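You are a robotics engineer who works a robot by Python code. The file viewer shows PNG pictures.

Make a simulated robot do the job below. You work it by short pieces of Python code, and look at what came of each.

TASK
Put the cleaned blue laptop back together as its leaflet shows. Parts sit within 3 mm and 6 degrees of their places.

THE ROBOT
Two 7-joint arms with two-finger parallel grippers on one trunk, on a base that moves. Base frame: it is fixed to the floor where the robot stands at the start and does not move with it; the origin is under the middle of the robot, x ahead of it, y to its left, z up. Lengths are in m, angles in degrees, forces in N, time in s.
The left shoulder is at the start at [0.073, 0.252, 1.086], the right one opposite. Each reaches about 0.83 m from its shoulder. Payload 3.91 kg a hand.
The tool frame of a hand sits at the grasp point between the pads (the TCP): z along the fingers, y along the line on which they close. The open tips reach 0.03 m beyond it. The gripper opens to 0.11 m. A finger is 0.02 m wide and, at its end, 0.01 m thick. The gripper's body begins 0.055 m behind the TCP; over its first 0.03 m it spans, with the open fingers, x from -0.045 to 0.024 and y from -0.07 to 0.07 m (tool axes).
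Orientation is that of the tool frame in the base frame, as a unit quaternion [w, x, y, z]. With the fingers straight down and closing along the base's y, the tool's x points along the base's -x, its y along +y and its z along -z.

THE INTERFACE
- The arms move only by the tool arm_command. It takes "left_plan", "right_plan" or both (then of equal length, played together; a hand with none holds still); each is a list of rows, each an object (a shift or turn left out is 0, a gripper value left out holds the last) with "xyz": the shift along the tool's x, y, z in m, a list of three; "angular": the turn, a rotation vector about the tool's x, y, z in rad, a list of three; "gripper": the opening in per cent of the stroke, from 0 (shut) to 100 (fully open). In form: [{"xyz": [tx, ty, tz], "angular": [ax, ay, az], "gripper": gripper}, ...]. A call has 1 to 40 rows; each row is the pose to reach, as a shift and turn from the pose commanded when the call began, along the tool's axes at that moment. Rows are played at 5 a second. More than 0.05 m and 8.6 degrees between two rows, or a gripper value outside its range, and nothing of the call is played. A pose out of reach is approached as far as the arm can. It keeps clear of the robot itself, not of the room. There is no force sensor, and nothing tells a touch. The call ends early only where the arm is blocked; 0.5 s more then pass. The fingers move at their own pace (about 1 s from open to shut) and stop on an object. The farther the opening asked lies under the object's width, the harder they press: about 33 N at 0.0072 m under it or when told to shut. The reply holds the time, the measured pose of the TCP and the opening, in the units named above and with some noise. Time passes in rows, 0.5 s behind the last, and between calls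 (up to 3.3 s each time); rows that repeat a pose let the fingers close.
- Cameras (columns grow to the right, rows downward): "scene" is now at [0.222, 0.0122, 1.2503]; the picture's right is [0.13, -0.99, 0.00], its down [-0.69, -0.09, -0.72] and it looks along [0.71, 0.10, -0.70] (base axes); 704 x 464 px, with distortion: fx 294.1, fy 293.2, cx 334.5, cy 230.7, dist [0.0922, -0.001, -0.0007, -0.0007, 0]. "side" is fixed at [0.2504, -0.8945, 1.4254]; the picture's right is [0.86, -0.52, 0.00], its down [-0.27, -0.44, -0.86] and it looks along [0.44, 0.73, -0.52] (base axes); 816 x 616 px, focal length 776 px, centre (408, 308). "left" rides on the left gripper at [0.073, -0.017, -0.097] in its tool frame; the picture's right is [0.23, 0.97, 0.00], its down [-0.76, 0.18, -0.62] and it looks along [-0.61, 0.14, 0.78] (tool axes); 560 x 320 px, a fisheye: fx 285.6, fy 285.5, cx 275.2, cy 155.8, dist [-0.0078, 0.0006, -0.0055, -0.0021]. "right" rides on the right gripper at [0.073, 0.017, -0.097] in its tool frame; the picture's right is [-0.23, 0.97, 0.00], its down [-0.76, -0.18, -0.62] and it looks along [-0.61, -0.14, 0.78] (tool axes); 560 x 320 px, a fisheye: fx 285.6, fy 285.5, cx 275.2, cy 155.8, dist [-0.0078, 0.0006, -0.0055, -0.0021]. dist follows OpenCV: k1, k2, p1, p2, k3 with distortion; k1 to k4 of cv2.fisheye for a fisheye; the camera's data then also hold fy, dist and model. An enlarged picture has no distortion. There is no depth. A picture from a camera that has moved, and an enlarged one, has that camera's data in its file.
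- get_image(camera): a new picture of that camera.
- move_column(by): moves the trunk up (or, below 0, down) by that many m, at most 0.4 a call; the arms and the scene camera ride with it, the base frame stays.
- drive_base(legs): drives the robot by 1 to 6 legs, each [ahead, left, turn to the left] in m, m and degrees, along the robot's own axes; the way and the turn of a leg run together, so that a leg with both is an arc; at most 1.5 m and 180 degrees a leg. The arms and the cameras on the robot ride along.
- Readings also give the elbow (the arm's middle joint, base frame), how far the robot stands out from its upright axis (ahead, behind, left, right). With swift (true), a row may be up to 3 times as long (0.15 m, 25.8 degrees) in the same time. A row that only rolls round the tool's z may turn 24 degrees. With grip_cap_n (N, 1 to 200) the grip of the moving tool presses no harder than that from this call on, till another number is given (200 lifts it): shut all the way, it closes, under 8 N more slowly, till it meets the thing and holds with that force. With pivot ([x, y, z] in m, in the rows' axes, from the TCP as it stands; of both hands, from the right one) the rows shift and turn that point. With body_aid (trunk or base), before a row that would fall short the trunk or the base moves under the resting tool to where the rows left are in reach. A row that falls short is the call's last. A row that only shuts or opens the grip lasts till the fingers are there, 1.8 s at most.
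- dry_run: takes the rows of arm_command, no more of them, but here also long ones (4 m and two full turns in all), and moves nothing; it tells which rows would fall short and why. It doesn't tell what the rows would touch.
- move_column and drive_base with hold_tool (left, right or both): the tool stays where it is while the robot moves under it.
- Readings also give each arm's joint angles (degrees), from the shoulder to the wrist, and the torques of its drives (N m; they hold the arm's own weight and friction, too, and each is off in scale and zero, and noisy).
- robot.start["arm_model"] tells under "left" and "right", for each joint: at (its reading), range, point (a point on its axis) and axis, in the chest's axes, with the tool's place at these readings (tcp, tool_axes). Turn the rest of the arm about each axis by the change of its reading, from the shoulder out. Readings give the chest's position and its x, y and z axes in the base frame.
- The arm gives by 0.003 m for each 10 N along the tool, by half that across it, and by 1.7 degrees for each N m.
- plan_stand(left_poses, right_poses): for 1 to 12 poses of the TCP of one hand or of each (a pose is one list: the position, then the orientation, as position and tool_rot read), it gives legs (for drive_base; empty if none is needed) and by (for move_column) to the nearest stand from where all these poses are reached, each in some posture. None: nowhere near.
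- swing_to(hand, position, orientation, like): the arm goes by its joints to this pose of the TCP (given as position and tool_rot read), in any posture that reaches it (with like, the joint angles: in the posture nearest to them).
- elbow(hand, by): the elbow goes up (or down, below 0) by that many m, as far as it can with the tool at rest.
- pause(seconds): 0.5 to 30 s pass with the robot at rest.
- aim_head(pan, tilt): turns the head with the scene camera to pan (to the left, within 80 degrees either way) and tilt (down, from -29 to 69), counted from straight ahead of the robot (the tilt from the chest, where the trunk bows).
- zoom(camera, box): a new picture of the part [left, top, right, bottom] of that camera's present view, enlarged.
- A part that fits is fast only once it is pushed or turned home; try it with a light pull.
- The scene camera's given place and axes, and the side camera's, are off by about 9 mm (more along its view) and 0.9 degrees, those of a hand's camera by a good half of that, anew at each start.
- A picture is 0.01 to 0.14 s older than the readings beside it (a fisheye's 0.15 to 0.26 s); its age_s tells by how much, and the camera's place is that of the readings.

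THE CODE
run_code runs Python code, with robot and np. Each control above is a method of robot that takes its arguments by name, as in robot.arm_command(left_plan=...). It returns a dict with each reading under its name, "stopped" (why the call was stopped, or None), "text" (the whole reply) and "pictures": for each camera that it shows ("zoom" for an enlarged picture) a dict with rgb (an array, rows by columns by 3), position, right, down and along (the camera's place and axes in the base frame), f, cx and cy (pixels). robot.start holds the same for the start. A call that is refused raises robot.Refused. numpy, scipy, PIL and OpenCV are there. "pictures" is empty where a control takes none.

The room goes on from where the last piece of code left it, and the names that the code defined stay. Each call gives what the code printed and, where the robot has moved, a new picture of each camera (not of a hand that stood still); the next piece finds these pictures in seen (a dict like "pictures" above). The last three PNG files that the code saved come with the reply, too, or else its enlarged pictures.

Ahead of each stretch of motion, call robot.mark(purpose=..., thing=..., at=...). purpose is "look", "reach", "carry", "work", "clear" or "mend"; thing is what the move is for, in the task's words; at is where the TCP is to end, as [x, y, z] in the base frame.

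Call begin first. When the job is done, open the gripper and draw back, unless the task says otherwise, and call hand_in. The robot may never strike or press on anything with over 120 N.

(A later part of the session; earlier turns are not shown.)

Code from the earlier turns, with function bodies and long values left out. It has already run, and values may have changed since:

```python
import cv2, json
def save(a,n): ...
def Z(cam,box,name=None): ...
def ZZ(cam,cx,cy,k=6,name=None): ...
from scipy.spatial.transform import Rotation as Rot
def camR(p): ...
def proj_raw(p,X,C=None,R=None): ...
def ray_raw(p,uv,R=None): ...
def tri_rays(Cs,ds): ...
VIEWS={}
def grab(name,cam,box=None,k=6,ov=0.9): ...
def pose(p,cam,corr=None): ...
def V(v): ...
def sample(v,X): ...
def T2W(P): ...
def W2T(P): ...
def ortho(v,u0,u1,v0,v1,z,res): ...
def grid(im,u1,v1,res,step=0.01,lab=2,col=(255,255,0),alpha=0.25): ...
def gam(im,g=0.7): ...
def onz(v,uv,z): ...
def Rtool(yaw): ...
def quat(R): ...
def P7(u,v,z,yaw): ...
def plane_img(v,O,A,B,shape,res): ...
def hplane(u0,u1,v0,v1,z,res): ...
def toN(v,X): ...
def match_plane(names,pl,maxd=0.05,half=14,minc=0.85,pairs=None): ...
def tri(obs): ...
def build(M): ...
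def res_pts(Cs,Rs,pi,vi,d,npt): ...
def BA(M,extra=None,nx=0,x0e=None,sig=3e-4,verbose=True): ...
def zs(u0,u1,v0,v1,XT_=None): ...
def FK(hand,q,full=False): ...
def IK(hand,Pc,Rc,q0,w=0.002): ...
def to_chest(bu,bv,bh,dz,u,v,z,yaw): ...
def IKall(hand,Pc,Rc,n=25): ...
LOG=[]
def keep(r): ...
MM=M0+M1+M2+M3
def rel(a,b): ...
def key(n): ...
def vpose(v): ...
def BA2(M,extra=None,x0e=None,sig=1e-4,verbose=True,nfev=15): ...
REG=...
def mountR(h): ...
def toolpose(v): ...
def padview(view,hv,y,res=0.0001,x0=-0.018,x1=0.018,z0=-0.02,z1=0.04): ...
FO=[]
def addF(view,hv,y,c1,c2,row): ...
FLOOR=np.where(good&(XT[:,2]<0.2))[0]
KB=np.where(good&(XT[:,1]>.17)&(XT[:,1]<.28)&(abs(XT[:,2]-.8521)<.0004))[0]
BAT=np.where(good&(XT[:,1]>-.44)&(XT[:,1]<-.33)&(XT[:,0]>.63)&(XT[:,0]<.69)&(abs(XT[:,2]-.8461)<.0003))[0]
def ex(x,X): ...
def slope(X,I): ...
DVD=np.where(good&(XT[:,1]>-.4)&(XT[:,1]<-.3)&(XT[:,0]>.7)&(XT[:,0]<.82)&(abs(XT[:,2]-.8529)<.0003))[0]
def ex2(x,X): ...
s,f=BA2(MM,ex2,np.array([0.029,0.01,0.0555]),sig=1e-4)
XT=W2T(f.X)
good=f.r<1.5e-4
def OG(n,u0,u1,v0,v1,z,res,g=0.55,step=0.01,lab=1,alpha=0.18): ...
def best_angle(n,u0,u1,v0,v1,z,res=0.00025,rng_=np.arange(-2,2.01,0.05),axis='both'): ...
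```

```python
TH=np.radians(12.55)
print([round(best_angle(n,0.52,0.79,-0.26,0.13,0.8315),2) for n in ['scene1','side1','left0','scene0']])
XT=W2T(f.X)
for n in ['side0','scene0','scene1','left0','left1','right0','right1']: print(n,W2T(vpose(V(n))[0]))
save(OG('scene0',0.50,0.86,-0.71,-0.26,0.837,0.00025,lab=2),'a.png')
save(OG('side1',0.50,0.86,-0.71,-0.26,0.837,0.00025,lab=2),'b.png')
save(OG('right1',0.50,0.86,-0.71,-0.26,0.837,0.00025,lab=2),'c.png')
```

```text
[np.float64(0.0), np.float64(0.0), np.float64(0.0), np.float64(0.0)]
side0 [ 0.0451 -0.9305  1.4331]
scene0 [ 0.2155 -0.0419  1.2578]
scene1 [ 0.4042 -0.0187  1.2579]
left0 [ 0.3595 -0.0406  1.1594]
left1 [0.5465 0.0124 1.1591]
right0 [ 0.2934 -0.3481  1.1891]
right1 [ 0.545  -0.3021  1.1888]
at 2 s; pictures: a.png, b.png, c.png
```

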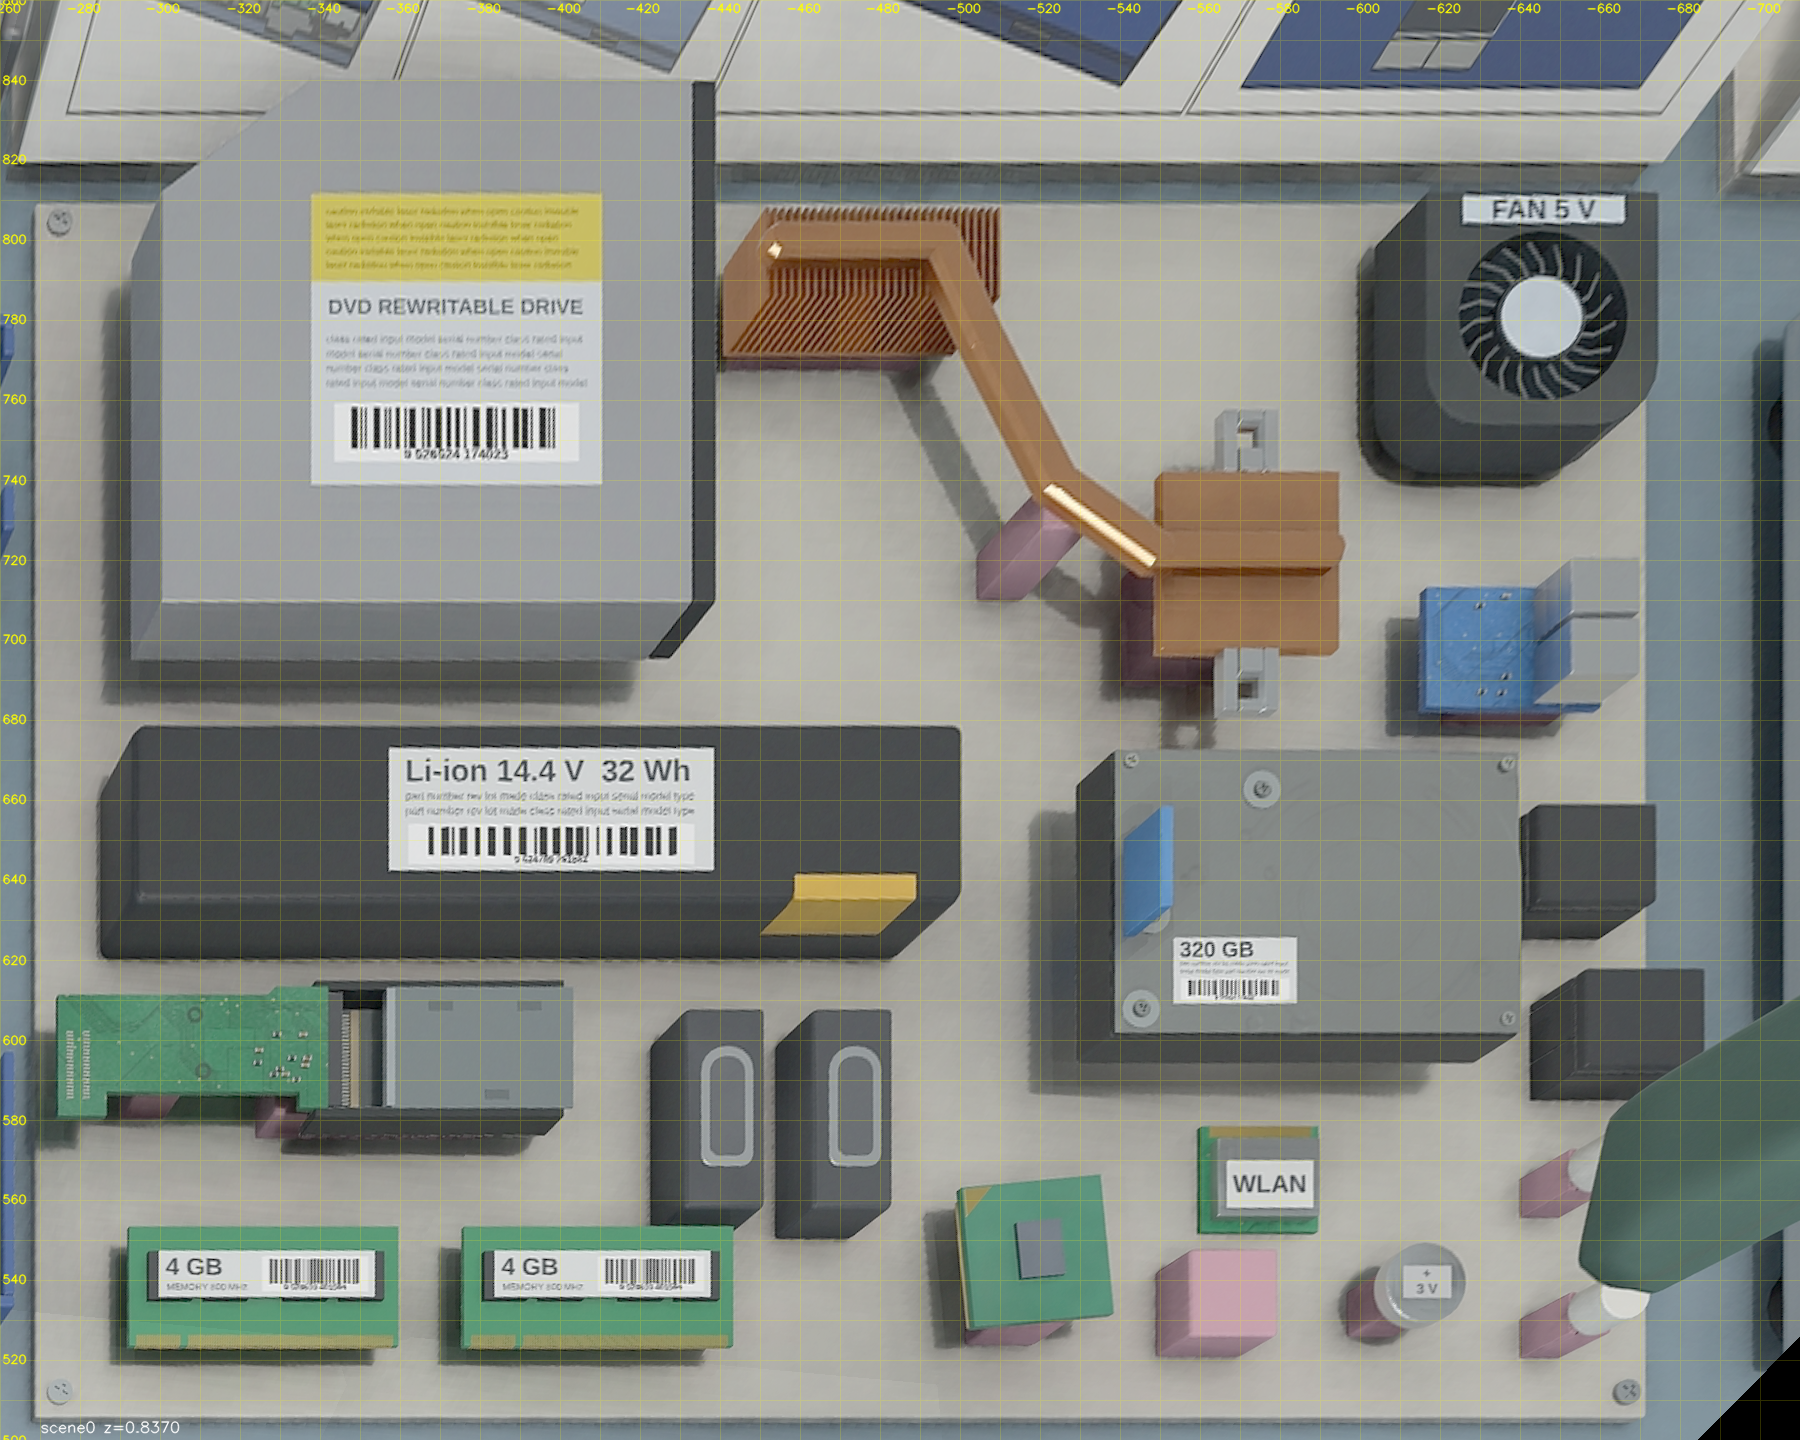

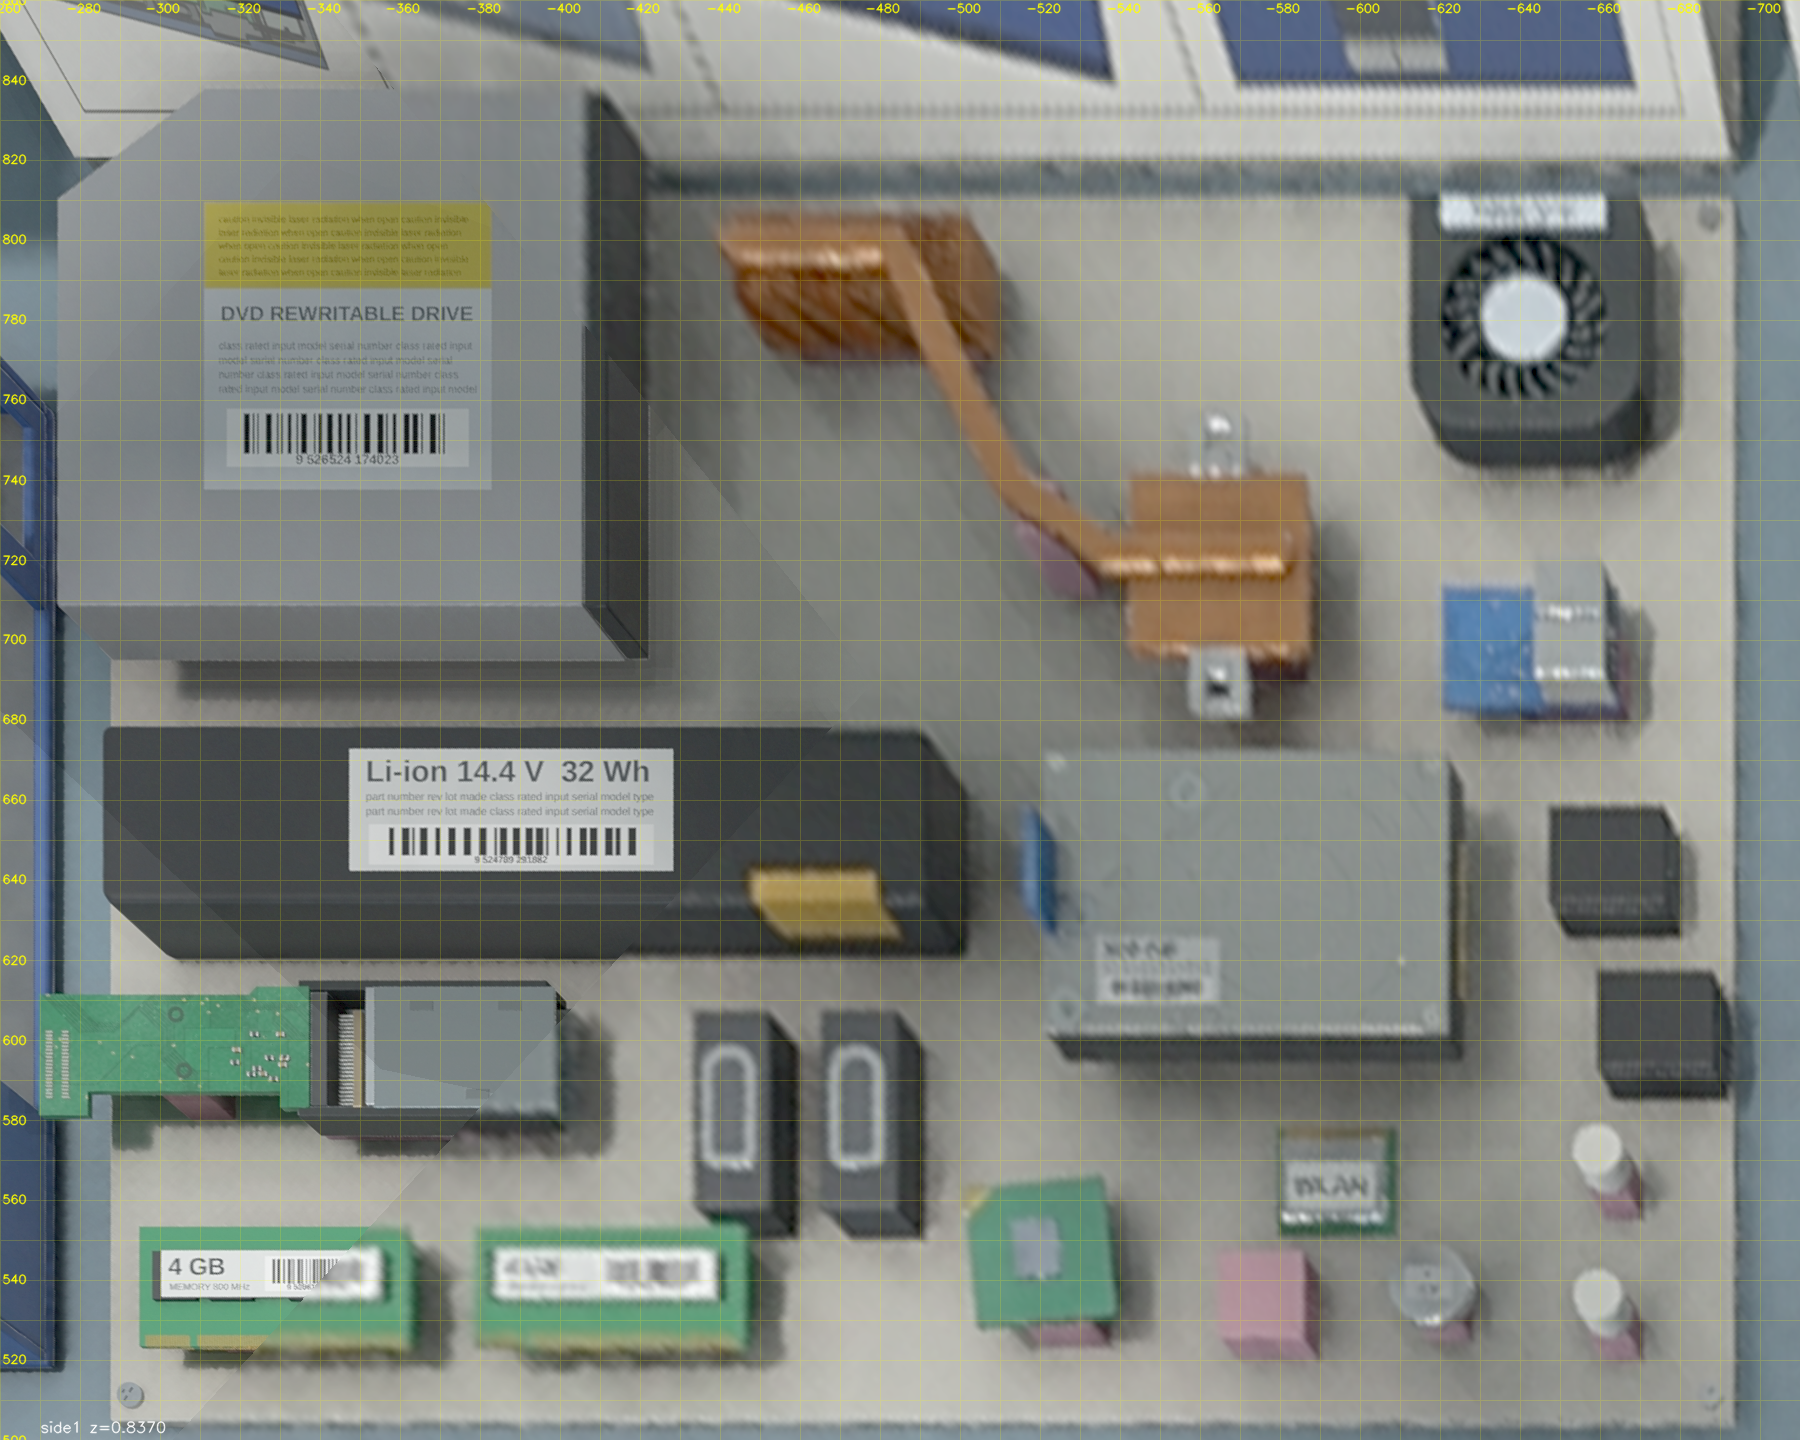

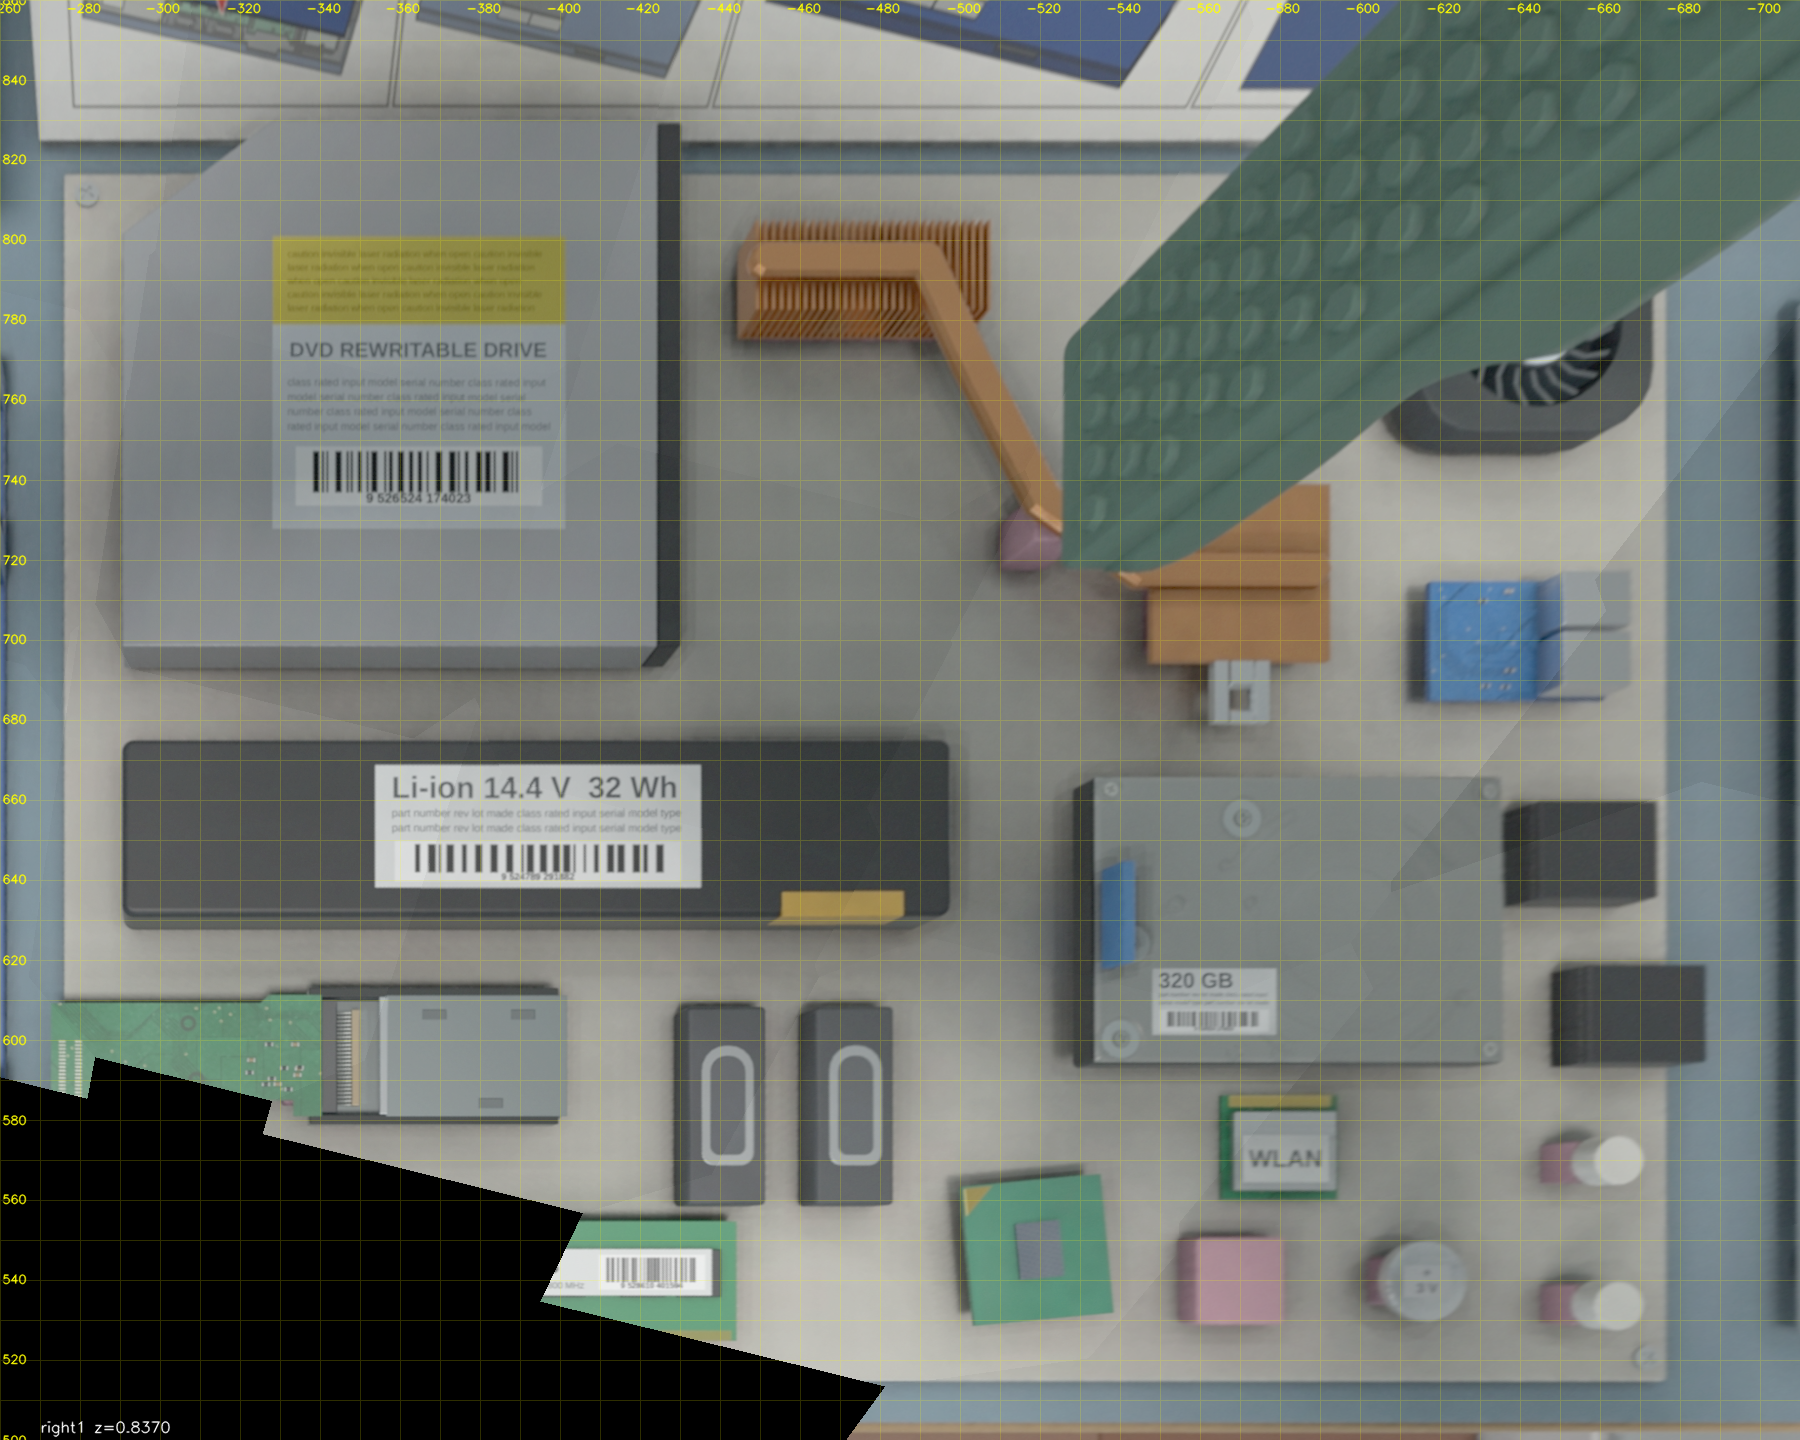

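```python
def TP(par,**o):
    u1,v1,res,z=par;Cs=[];ds=[]
    for n,(x,y) in o.items():
        X=T2W([u1-y*res,v1-x*res,z]);C,_=vpose(V(n));d=X-C;Cs.append(C);ds.append(d/np.linalg.norm(d))
    X,e=tri_rays(Cs,ds);return (W2T(X)*1000).round(1),round(max(e)*1000,2)
def PZ(par,n,xy,zz):
    u1,v1,res,z=par;X=np.array([u1-xy[1]*res,v1-xy[0]*res,z]);C=W2T(vpose(V(n))[0]);d=X-C
    return ((C+d*(zz/1000-C[2])/d[2])*1000).round(1)
pm=(0.86,-0.26,0.00025,0.837)
def T3(name,a=None,b=None,c=None):
    o={k:v for k,v in (('scene0',a),('side1',b),('right1',c)) if v};print(name,*TP(pm,**o))
T3('screwBL',(59,221),None,(87,195));T3('screwFL',(59,1391),(131,1395));T3('screwFR',(1627,1391),None,(1645,1356))
T3('matBL',(36,204),None,(64,175))
T3('fan hub',(1542,317),(1524,318));T3('fan label BL',(1463,196),(1441,196));T3('fan BR',(1657,192),(1637,193));T3('fan BL',(1428,192),(1411,193))
T3('dvd FL top',(162,600),(58,604),(123,645));T3('dvd FR top',(715,600),(597,604),(680,645));T3('dvd BR top',(715,81),(599,90),(680,123));T3('dvd FR bot',(668,657),(648,658),(661,666));T3('dvd FL bot',(132,660),(111,660))
T3('bat label TL',(389,747),(349,748),(375,765));T3('bat label BR',(714,870),(673,870),(701,887));T3('bat gold BL',(795,875),(748,873),(782,892))
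T3('hdd BL',(1115,750),(1042,750),(1095,778));T3('hdd FL',(1115,1032),(1042,1032),(1095,1063));T3('hdd FR',(1519,1032),(1447,1033),(1501,1063));T3('hdd FL bot',(1077,1062),(1062,1060),(1074,1066))
T3('tab top back',(1172,806),(1033,808),(1135,861));T3('tab top front',(1172,905),(1033,907),(1135,964))
T3('hs plate FL',(1155,655),(1131,655),(1147,662));T3('hs plate BR',(1338,472),(1308,473),(1329,485));T3('hs hole F',(1248,688),(1220,688),(1241,697));T3('hs fin BR',(1000,208),(968,213),(990,222));T3('hs fin FL bot',(723,355),(760,357),(738,338))
T3('pipe end',(1343,545),(1294,549));T3('pipe bend',(930,256),(886,260),(917,275))
T3('usb BL',(1425,588),(1444,587),(1430,582));T3('usb port BR',(1638,559),(1603,562),(1630,572));T3('usb port FR',(1638,673),(1603,675),(1630,685))
T3('card BL',(58,995),(40,995),(53,1002));T3('card metal BR',(573,987),(555,987),(566,995));T3('card metal FR',(573,1107),(555,1107),(566,1116));T3('card base BR',(563,982),None,(558,986))
T3('spk1 ring top',(728,1046),(729,1046),(728,1046));T3('spk1 BR',(763,1010),(766,1012),(765,1008));T3('spk2 BR',(891,1010),(894,1012),(892,1008));T3('spk2 FL bot',(776,1238),(848,1237),(799,1205))
T3('ram1 BL',(128,1227),(140,1227));T3('ram1 FR',(398,1347),(411,1348));T3('ram2 BR',(733,1227),(747,1226),(736,1221));T3('ram2 FR',(733,1347),(747,1348),(736,1340))
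T3('cpu BL',(962,1188),(966,1189),(963,1187));T3('cpu BR',(1100,1176),(1104,1177),(1101,1175));T3('cpu FR',(1113,1314),(1116,1315),(1113,1312));T3('cpu FL',(974,1327),(978,1327),(974,1325))
T3('wlan BL',(1200,1127),(1279,1127),(1220,1094));T3('wlan FR',(1319,1232),(1397,1234),(1337,1198));T3('wlan label TL',(1227,1161),(1292,1160),(1242,1134))
T3('pink BR',(1277,1250),(1300,1251),(1282,1237));T3('coin',(1424,1283),(1430,1284),(1427,1280))
T3('pin1',(1625,1294),(1597,1294),(1618,1305));T3('pin2',None,(1597,1149),(1618,1160))
T3('hc1 BR',(1655,804),(1662,806),(1656,802));T3('hc1 FR',(1655,900),(1662,902),(1656,897));T3('hc2 BR',(1704,969),(1711,971),(1706,965))
```

```text
screwBL [ 819.8 -280.9  826. ] 0.26
screwFL [ 520.  -280.9  825.9] 0.06
screwFR [ 520.2 -683.3  825.7] 0.14
matBL [ 825.  -275.1  825.6] 0.01
fan hub [ 777.6 -642.1  839.3] 0.0
fan label BL [ 807.1 -621.8  839.9] 0.11
fan BR [ 808.4 -670.4  839.6] 0.03
fan BL [ 808.8 -614.   839.2] 0.01
dvd FL top [ 692.1 -291.2  852.2] 0.04
dvd FR top [ 691.2 -423.7  853.3] 0.53
dvd BR top [ 816.1 -423.9  853.1] 0.26
dvd FR bot [ 692.4 -424.3  839.8] 0.11
dvd FL bot [ 691.5 -291.2  840.1] 0.05
bat label TL [ 666.8 -352.9  842.8] 0.11
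bat label BR [ 636.7 -433.1  842.7] 0.03
bat gold BL [ 635.1 -452.5  843.5] 0.3
hdd BL [ 662.1 -527.3  846.8] 0.14
hdd FL [ 592.9 -527.2  846.8] 0.09
hdd FR [ 593.1 -626.5  846.3] 0.25
hdd FL bot [ 593.  -527.1  839. ] 0.27
tab top back [ 639.4 -531.   855.3] 0.25
tab top front [ 615.3 -530.9  855.4] 0.3
hs plate FL [ 692.9 -544.8  840.1] 0.32
hs plate BR [ 736.9 -589.2  840.9] 0.29
hs hole F [ 684.  -567.3  840.7] 0.2
hs fin BR [ 801.4 -505.   841.3] 0.26
hs fin FL bot [ 778.  -445.9  831.9] 0.86
pipe end [ 715.7 -587.1  843.4] 0.18
pipe bend [ 787.3 -486.   843.1] 0.26
usb BL [ 715.9 -619.7  834.5] 0.16
usb port BR [ 714.7 -662.7  841.5] 0.19
usb port FR [ 686.7 -662.8  841.4] 0.2
card BL [ 608.8 -273.2  839.6] 0.34
card metal BR [ 610.8 -400.9  839.5] 0.15
card metal FR [ 580.9 -400.9  839.6] 0.2
card base BR [ 613.1 -399.2  838.6] 0.19
spk1 ring top [ 598.6 -442.1  836.9] 0.08
spk1 BR [ 607.8 -451.2  836.6] 0.35
spk2 BR [ 607.9 -483.1  836.5] 0.32
spk2 FL bot [ 559.1 -464.3  826.7] 0.33
ram1 BL [ 554.7 -293.1  835.2] 0.03
ram1 FR [ 524.6 -360.9  835.1] 0.05
ram2 BR [ 554.9 -445.1  835. ] 0.26
ram2 FR [ 524.8 -445.   834.9] 0.19
cpu BL [ 563.3 -501.1  836.5] 0.1
cpu BR [ 566.3 -535.6  836.5] 0.1
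cpu FR [ 531.8 -538.7  836.5] 0.15
cpu FL [ 528.7 -504.   836.4] 0.14
wlan BL [ 587.8 -573.4  826.1] 0.17
wlan FR [ 560.7 -603.5  826.2] 0.3
wlan label TL [ 577.4 -577.8  828. ] 0.36
pink BR [ 550.3 -583.2  833.6] 0.47
coin [ 539.9 -617.2  836.2] 0.24
pin1 [ 533.8 -660.9  840.5] 0.13
pin2 [ 569.7 -660.9  840.5] 0.05
hc1 BR [ 659.8 -675.   836. ] 0.19
hc1 FR [ 635.9 -675.   836. ] 0.25
hc2 BR [ 618.7 -687.4  836. ] 0.35
at 2 s; pictures: none, as the robot has not moved
```

```python
def TL(name,a=None,b=None,c=None):
    Cs=[];ds=[];th=np.radians(11.9)
    for n,xy in (('scene1',a),('side1',b),('left1',c)):
        if not xy: continue
        u,v=0.83-xy[1]*0.00025,0.14-xy[0]*0.00025;X=np.array([np.cos(th)*u-np.sin(th)*v,np.sin(th)*u+np.cos(th)*v,0.8315]);C,_=vpose(V(n));d=X-C;Cs.append(C);ds.append(d/np.linalg.norm(d))
    X,e=tri_rays(Cs,ds);print(name,(W2T(X)*1000).round(1),round(max(e)*1000,2))
TL('wall BL',(45,193),None,(44,203));TL('wall BR',(1593,178),(1505,161),(1605,186));TL('wall FR',(1603,1180),(1516,1158));TL('notch L',(1027,1177),(945,1150));TL('FR bottom',(1560,1204),(1613,1221))
TL('hingeL BL',(179,92),(20,58),(182,110));TL('hingeR BL',(1370,80),(1193,45));TL('hingeR BR',(1470,80),(1296,45))
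TL('P1',(395,246),(316,228),(398,255));TL('P2',(1339,236),(1251,217));TL('P3',(105,647),(28,623),(104,659));TL('P4',(1003,825),(918,803),(1014,840));TL('P5',(581,1011),(499,985));TL('P6',(1325,1139),(1238,1114),(1335,1155))
TL('goldB',(595,471),(569,464),(597,476));TL('goldF',(598,722),(570,714),(600,727))
TL('dvd wall top back',(1040,417),(951,398));TL('dvd wall top front',(1040,912),(953,886));TL('dvd rib F top L',(1116,946),(1100,943));TL('dvd rib F bot L',(1109,964),(1140,972));TL('dvd rib B top L',(1112,424),(1092,419));TL('dvd rib B top R',(1472,420),(1452,415))
TL('bat rib top L',(535,419),(505,414));TL('bat rib top R',(1197,413),(1171,407))
TL('usb pad BL',(1385,295),(1407,299),(1381,293));TL('card pad BL',(1257,1002),(1274,1006),(1254,1000));TL('ram pad BL',(729,512),(723,511),(729,513));TL('wlan pad BL',(234,714),(229,712),(234,715))
def multi(ns,u0,u1,v0,v1,z,res=0.000125,g=0.5,step=0.005,lab=2,alpha=0.15):
    return np.hstack([OG(n,u0,u1,v0,v1,z,res,g,step,lab,alpha) for n in ns])
save(multi(['scene1','left1'],0.66,0.80,0.015,0.13,0.825),'a.png')
save(multi(['side1','left0'],0.66,0.80,0.015,0.13,0.825),'b.png')
save(multi(['scene0','side0'],0.73,0.83,-0.69,-0.595,0.8395),'c.png')
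```

```text
wall BL [770.1 115.2 846.2] 0.1
wall BR [ 771.5 -259.6  844. ] 0.27
wall FR [ 527.9 -259.3  844. ] 0.35
notch L [ 530.7 -119.8  844.1] 0.19
FR bottom [ 528.3 -260.4  823.5] 0.16
hingeL BL [783.1  79.6 857.7] 0.15
hingeR BL [ 783.7 -200.2  857.1] 0.21
hingeR BR [ 784.2 -224.1  856.4] 0.28
P1 [757.9  31.  844.5] 0.07
P2 [ 757.7 -197.9  844.6] 0.12
P3 [661.8 102.5 844.4] 0.3
P4 [ 615.6 -114.9  844.7] 0.26
P5 [571.9 -12.  844.7] 0.11
P6 [ 539.  -191.8  844.2] 0.32
goldB [708.9 -16.9 835.8] 0.22
goldF [646.7 -16.9 836.1] 0.07
dvd wall top back [ 714.  -124.7  845.2] 0.1
dvd wall top front [ 594.7 -123.5  844.8] 0.18
dvd rib F top L [ 590.6 -144.9  834. ] 0.16
dvd rib F bot L [ 589.6 -145.4  826.6] 0.08
dvd rib B top L [ 720.1 -145.3  834.6] 0.05
dvd rib B top R [ 720.2 -234.7  834.5] 0.06
bat rib top L [721.2  -2.1 836.5] 0.21
bat rib top R [ 721.9 -166.1  835.5] 0.02
usb pad BL [ 756.7 -216.3  828.1] 0.13
card pad BL [ 578.5 -181.8  828.9] 0.29
ram pad BL [700.8 -50.1 832.4] 0.07
wlan pad BL [651.9  73.9 832.3] 0.1
at 2 s; pictures: a.png, b.png, c.png
```

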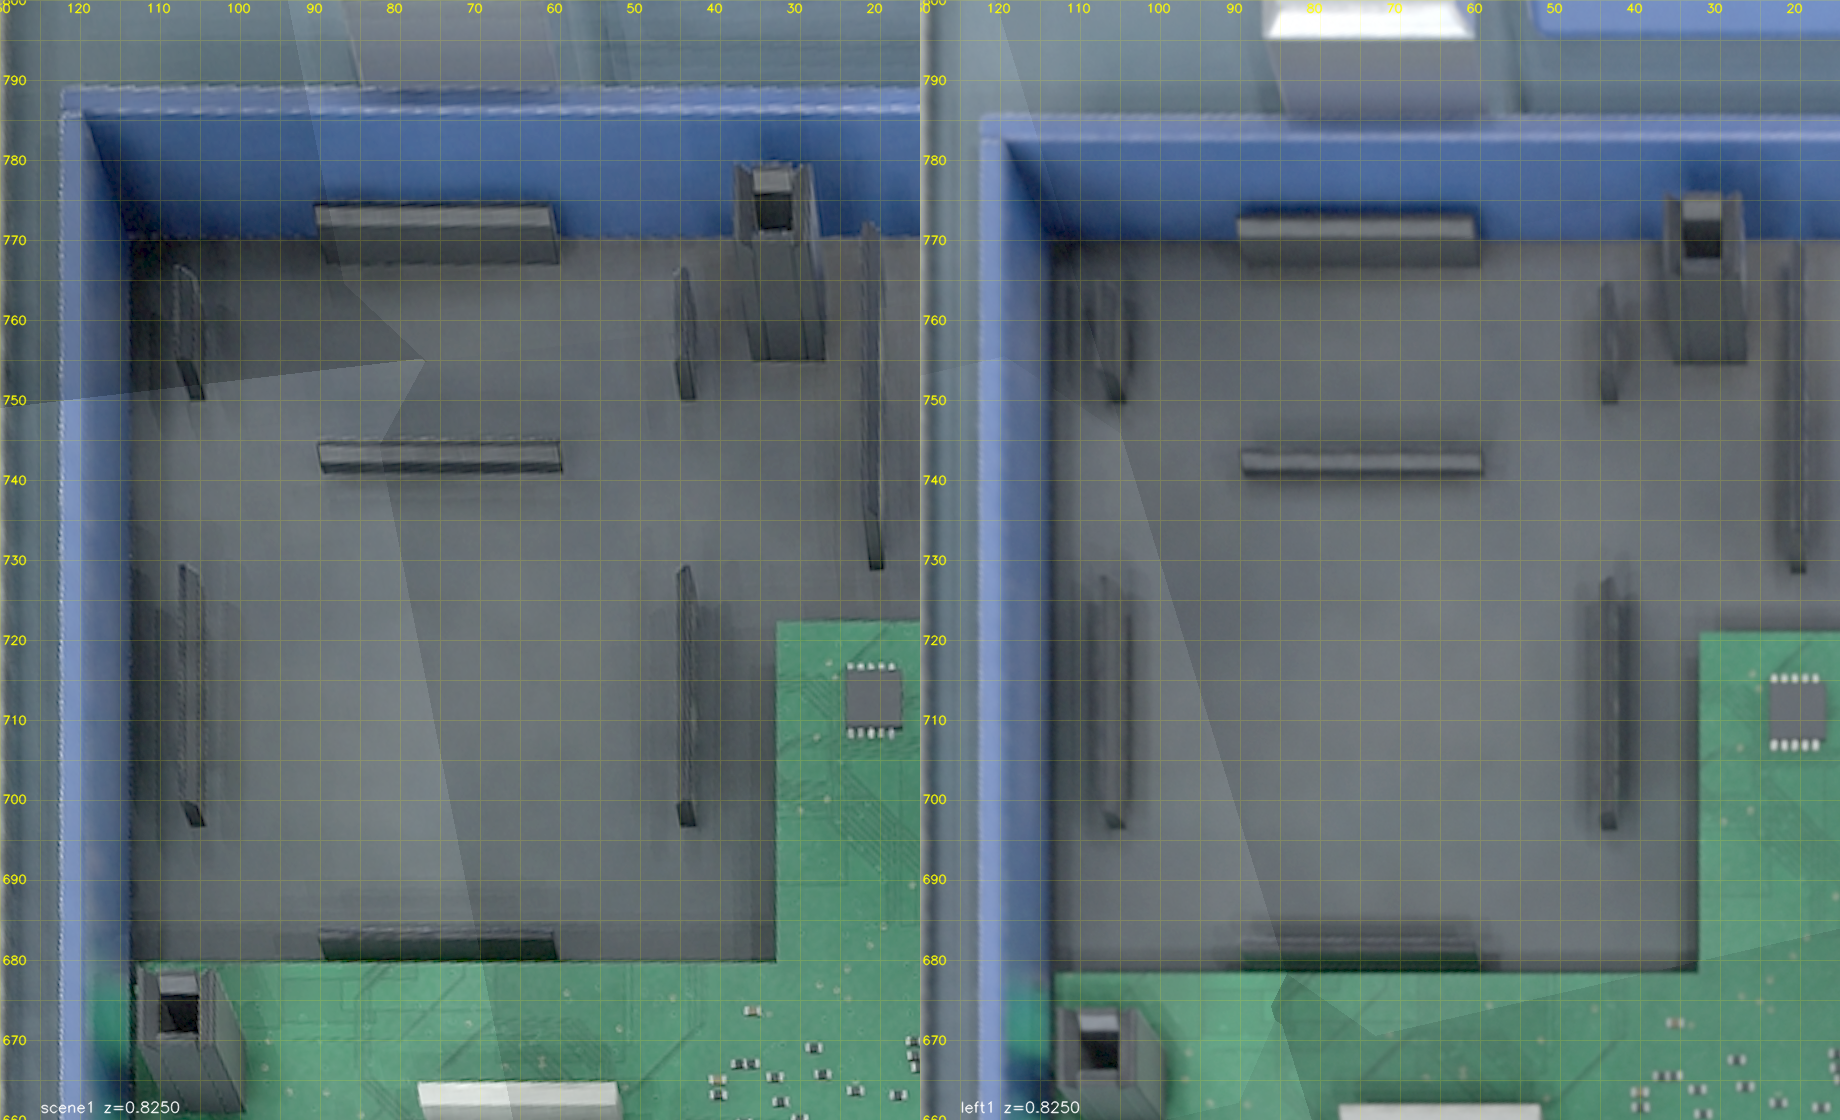

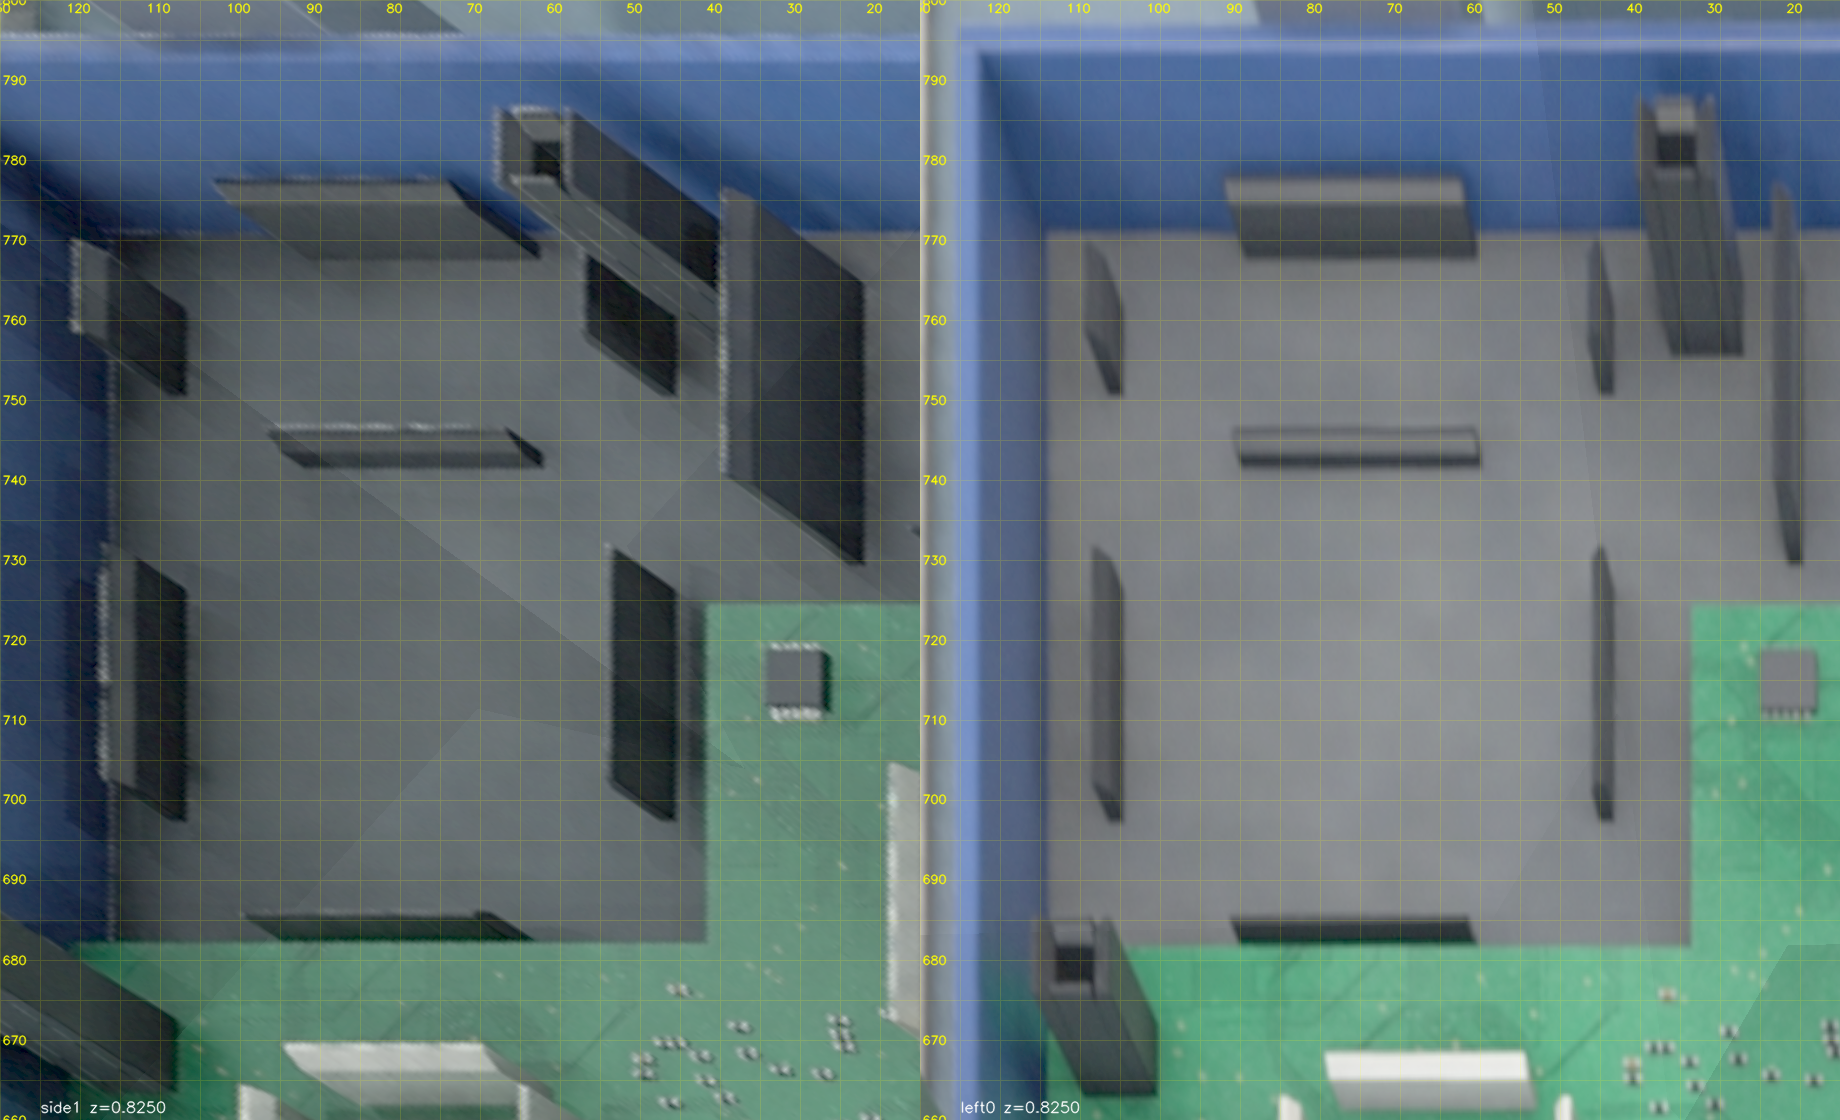

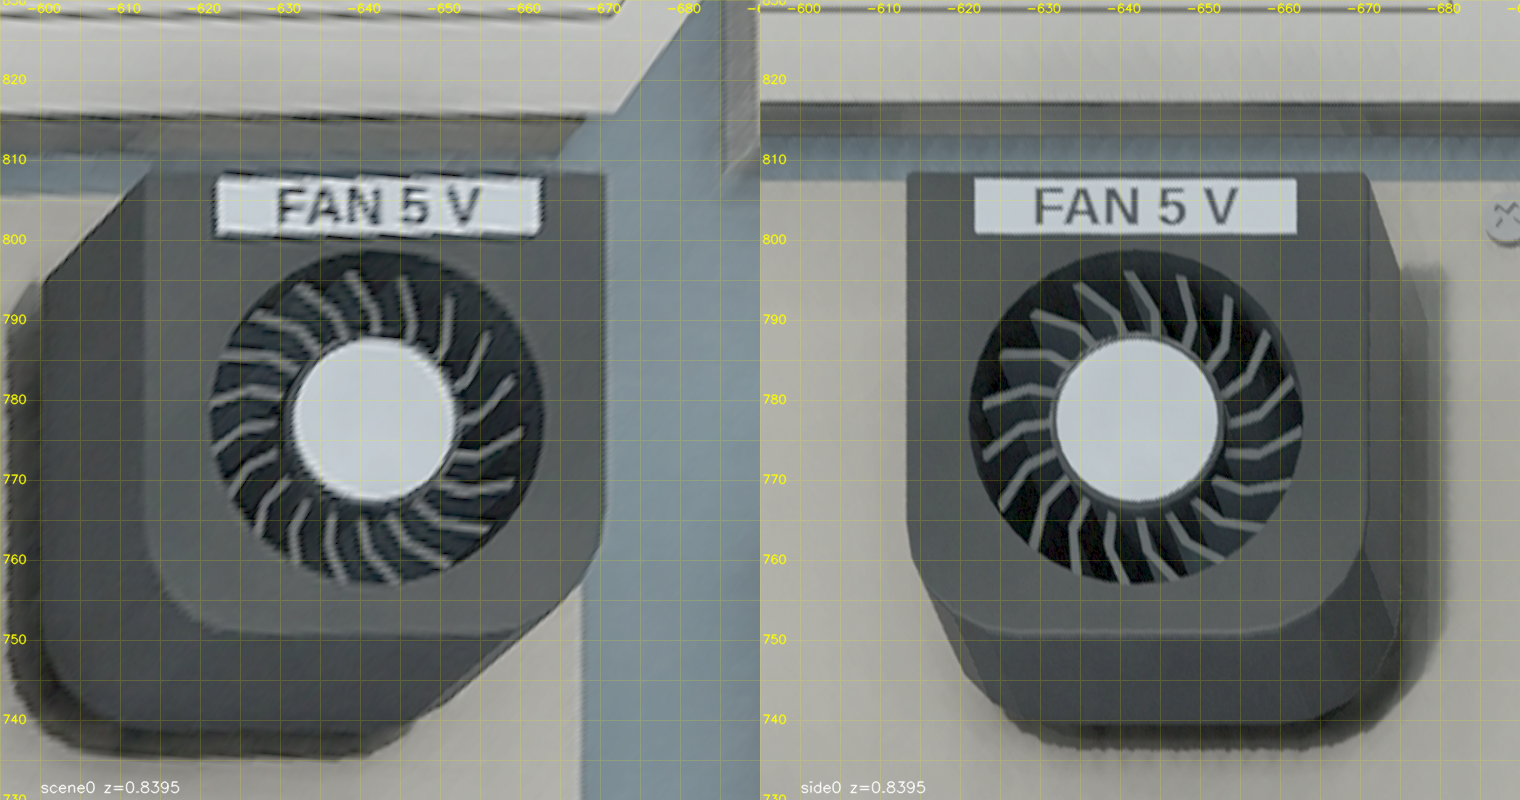

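```python
def TU(**o):
    Cs=[];ds=[]
    for n,uv in o.items():
        v=V(n);C,R=vpose(v);Cs.append(C);ds.append(ray_raw(v['base'],np.array(uv,float)+0.5,R))
    X,e=tri_rays(Cs,ds);return (W2T(X)*1000).round(1),round(max(e)*1000,2)
print('screen BR',TU(scene1=(504,245),side1=(459,274)),'TR',TU(scene1=(547,102),side1=(505,131)))
print('leaflet foot',TP(pm,scene0=(1660,162),side1=(1733,157)))
ZT=0.0287
def tcp(u,v,zt,R): return T2W(np.array([u,v,zt])/1000)-R.apply([0,0,ZT])
def rows_from(P0,R0,poses):
    out=[]
    for P,R,g in poses:
        d={'xyz':[float(a) for a in R0.inv().apply(P-P0)],'angular':[float(a) for a in (R0.inv()*R).as_rotvec()]}
        if g is not None: d['gripper']=float(np.clip(g/110*100,0,100))
        out.append(d)
    return out
P0,R0=toolpose('right1');R0=Rot.from_matrix(R0)
R=Rtool(90)
print(robot.dry_run(right_plan=rows_from(P0,R0,[(tcp(779.5,-642,880,R),R,70),(tcp(779.5,-642,836,R),R,70)]))['text'])
CH=(np.array(LOG[-1]['chest position']),np.array(LOG[-1]['chest axes']).T)
def ikw(hand,P,R,q0,w=0.01): return IK(hand,CH[1].T@(P-CH[0]),CH[1].T@R.as_matrix(),np.array(q0,float),w)
for t in [(779.5,-642,880),(779.5,-642,836),(720,-300,900),(710,74,832)]:
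    for q0 in ([120,40,-95,30,90,-85,-100],[150,40,-120,30,110,-80,-100]):
        q,e=ikw('right',tcp(*t,R),R,q0);print(t,q.round(0),round(e,2),W2T(CH[0]+CH[1]@FK('right',q,True)[2][3]))
```

```text
screen BR (array([ 788.6, -259. ,  888.4]), np.float64(2.46)) TR (array([ 872. , -258.8, 1087.2]), np.float64(0.02))
leaflet foot (array([ 833.3, -689.4,  827.4]), np.float64(0.01))
every row is in reach
(779.5, -642, 880) [ 123.   44.  -93.   21.   92.  -91. -114.] 0.0 [ 0.5112 -0.4893  1.094 ]
(779.5, -642, 880) [ 128.   43. -120.   21.  115.  -86. -115.] 0.01 [ 0.5126 -0.487   1.1052]
(779.5, -642, 836) [ 118.   44.  -92.   19.   94.  -86. -115.] 0.0 [ 0.5137 -0.4858  1.0718]
(779.5, -642, 836) [ 123.   43. -119.   19.  116.  -83. -116.] 0.01 [ 0.5156 -0.484   1.0812]
(720, -300, 900) [127.  49. -93.  98.  94. -91. -42.] 0.0 [ 0.4926 -0.5086  1.1121]
(720, -300, 900) [ 151.   42. -128.   98.  111.  -72.  -46.] 0.0 [ 0.4876 -0.4847  1.2033]
(710, 74, 832) [119.  -8. -94.  64.  90. -86. -19.] 0.0 [ 0.5813 -0.2056  1.0736]
(710, 74, 832) [ 135.  -13. -121.   64.  120.  -68.  -24.] 0.0 [ 0.5684 -0.1807  1.1525]
at 2 s; pictures: scene, side
```

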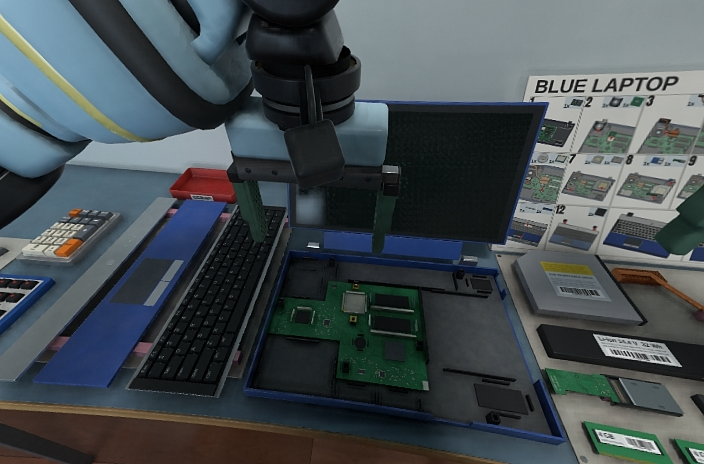

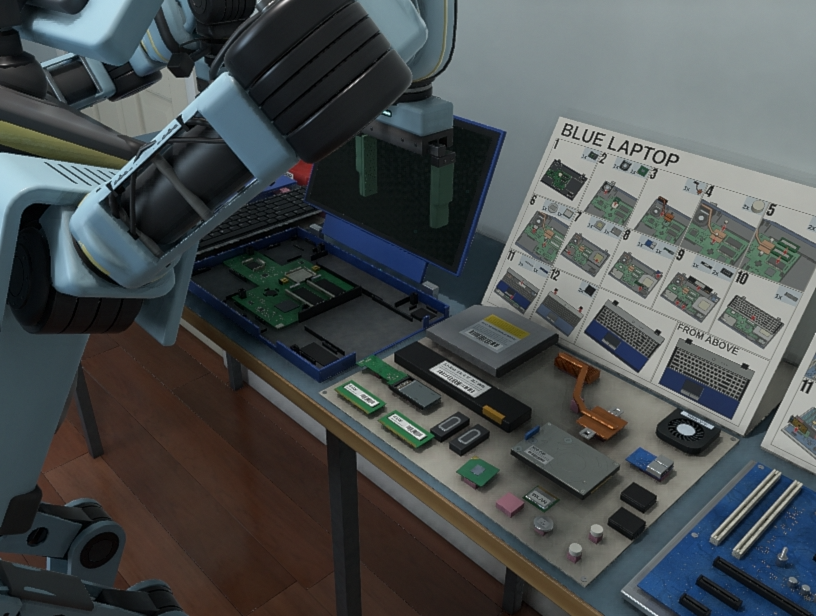

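```python
q0=np.array(LOG[-1]['right_joint angles'])
for tgt in [(720,-570,960),(760,-620,910)]:
    q1,e=ikw('right',tcp(*tgt,R),R,[135,55,-105,60,100,-85,-100]);print(tgt,q1.round(0),e)
    for t in np.linspace(0,1,9):
        P,Rt,pts=FK('right',q0+(q1-q0)*t,True);print('  ',W2T(CH[0]+CH[1]@(P+0.03*Rt[:,2])).round(3),W2T(CH[1]@Rt[:,2]).round(2),'elbow',W2T(CH[0]+CH[1]@pts[3]).round(2))
def Rt_(yaw,tilt=0,roll=0):
    # tilt>0: fingers lean toward the tool's forward side (-x)
    return Rtool(yaw)*Rot.from_euler('y',-tilt,degrees=True)*Rot.from_euler('x',roll,degrees=True)
RL=Rt_(-90,32);print(W2T(RL.as_matrix().T))
PL=tcp(630,270,1020,RL);print(ikw('left',PL,RL,LOG[-1]['left_joint angles']))
P0,R0=toolpose('left1');R0=Rot.from_matrix(R0)
print(robot.dry_run(left_plan=rows_from(P0,R0,[(PL,RL,None)]))['text'])
save(np.zeros((8,8,3),np.uint8),'a.png')
```

```text
(720, -570, 960) [ 142.   64. -106.   70.   98.  -96.  -86.] 0.0010069592022452923
   [ 0.615 -0.325  1.065] [ 0. -0. -1.] elbow [ 0.37 -0.51  1.3 ]
   [ 0.615 -0.436  1.089] [ 0.11  0.03 -0.99] elbow [ 0.3  -0.54  1.28]
   [ 0.596 -0.527  1.079] [ 0.18  0.1  -0.98] elbow [ 0.25 -0.57  1.24]
   [ 0.582 -0.583  1.037] [ 0.22  0.19 -0.96] elbow [ 0.23 -0.6   1.18]
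   [ 0.588 -0.602  0.982] [ 0.21  0.28 -0.94] elbow [ 0.25 -0.61  1.13]
   [ 0.614 -0.593  0.936] [ 0.16  0.33 -0.93] elbow [ 0.28 -0.61  1.09]
   [ 0.651 -0.573  0.912] [ 0.09  0.32 -0.94] elbow [ 0.33 -0.6   1.08]
   [ 0.689 -0.561  0.918] [ 0.02  0.21 -0.98] elbow [ 0.38 -0.59  1.1 ]
   [ 0.72  -0.57   0.959] [ 0. -0. -1.] elbow [ 0.41 -0.56  1.14]
(760, -620, 910) [ 133.   55. -107.   46.  100.  -90. -101.] 0.0011170402829536446
   [ 0.615 -0.325  1.065] [ 0. -0. -1.] elbow [ 0.37 -0.51  1.3 ]
   [ 0.626 -0.447  1.089] [ 0.13  0.07 -0.99] elbow [ 0.3  -0.55  1.27]
   [ 0.612 -0.551  1.07 ] [ 0.22  0.15 -0.96] elbow [ 0.26 -0.58  1.22]
   [ 0.601 -0.618  1.014] [ 0.26  0.25 -0.93] elbow [ 0.25 -0.6   1.16]
   [ 0.608 -0.641  0.941] [ 0.25  0.34 -0.91] elbow [ 0.27 -0.61  1.11]
   [ 0.636 -0.632  0.878] [ 0.18  0.39 -0.9 ] elbow [ 0.31 -0.6   1.07]
   [ 0.677 -0.611  0.844] [ 0.1   0.37 -0.93] elbow [ 0.36 -0.59  1.06]
   [ 0.721 -0.603  0.851] [ 0.02  0.24 -0.97] elbow [ 0.42 -0.56  1.08]
   [ 0.76  -0.62   0.909] [ 0. -0. -1.] elbow [ 0.46 -0.53  1.12]
[[ 0.      0.848  -0.5299]
 [ 1.     -0.      0.    ]
 [-0.     -0.5299 -0.848 ]]
(array([  82.0951,   52.5504,  -12.3931,  109.663 ,  106.1866, -115.    ,  -36.1647]), np.float64(0.0048813289788396524))
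every row is in reach
at 2 s; pictures: scene, side, a.png
```

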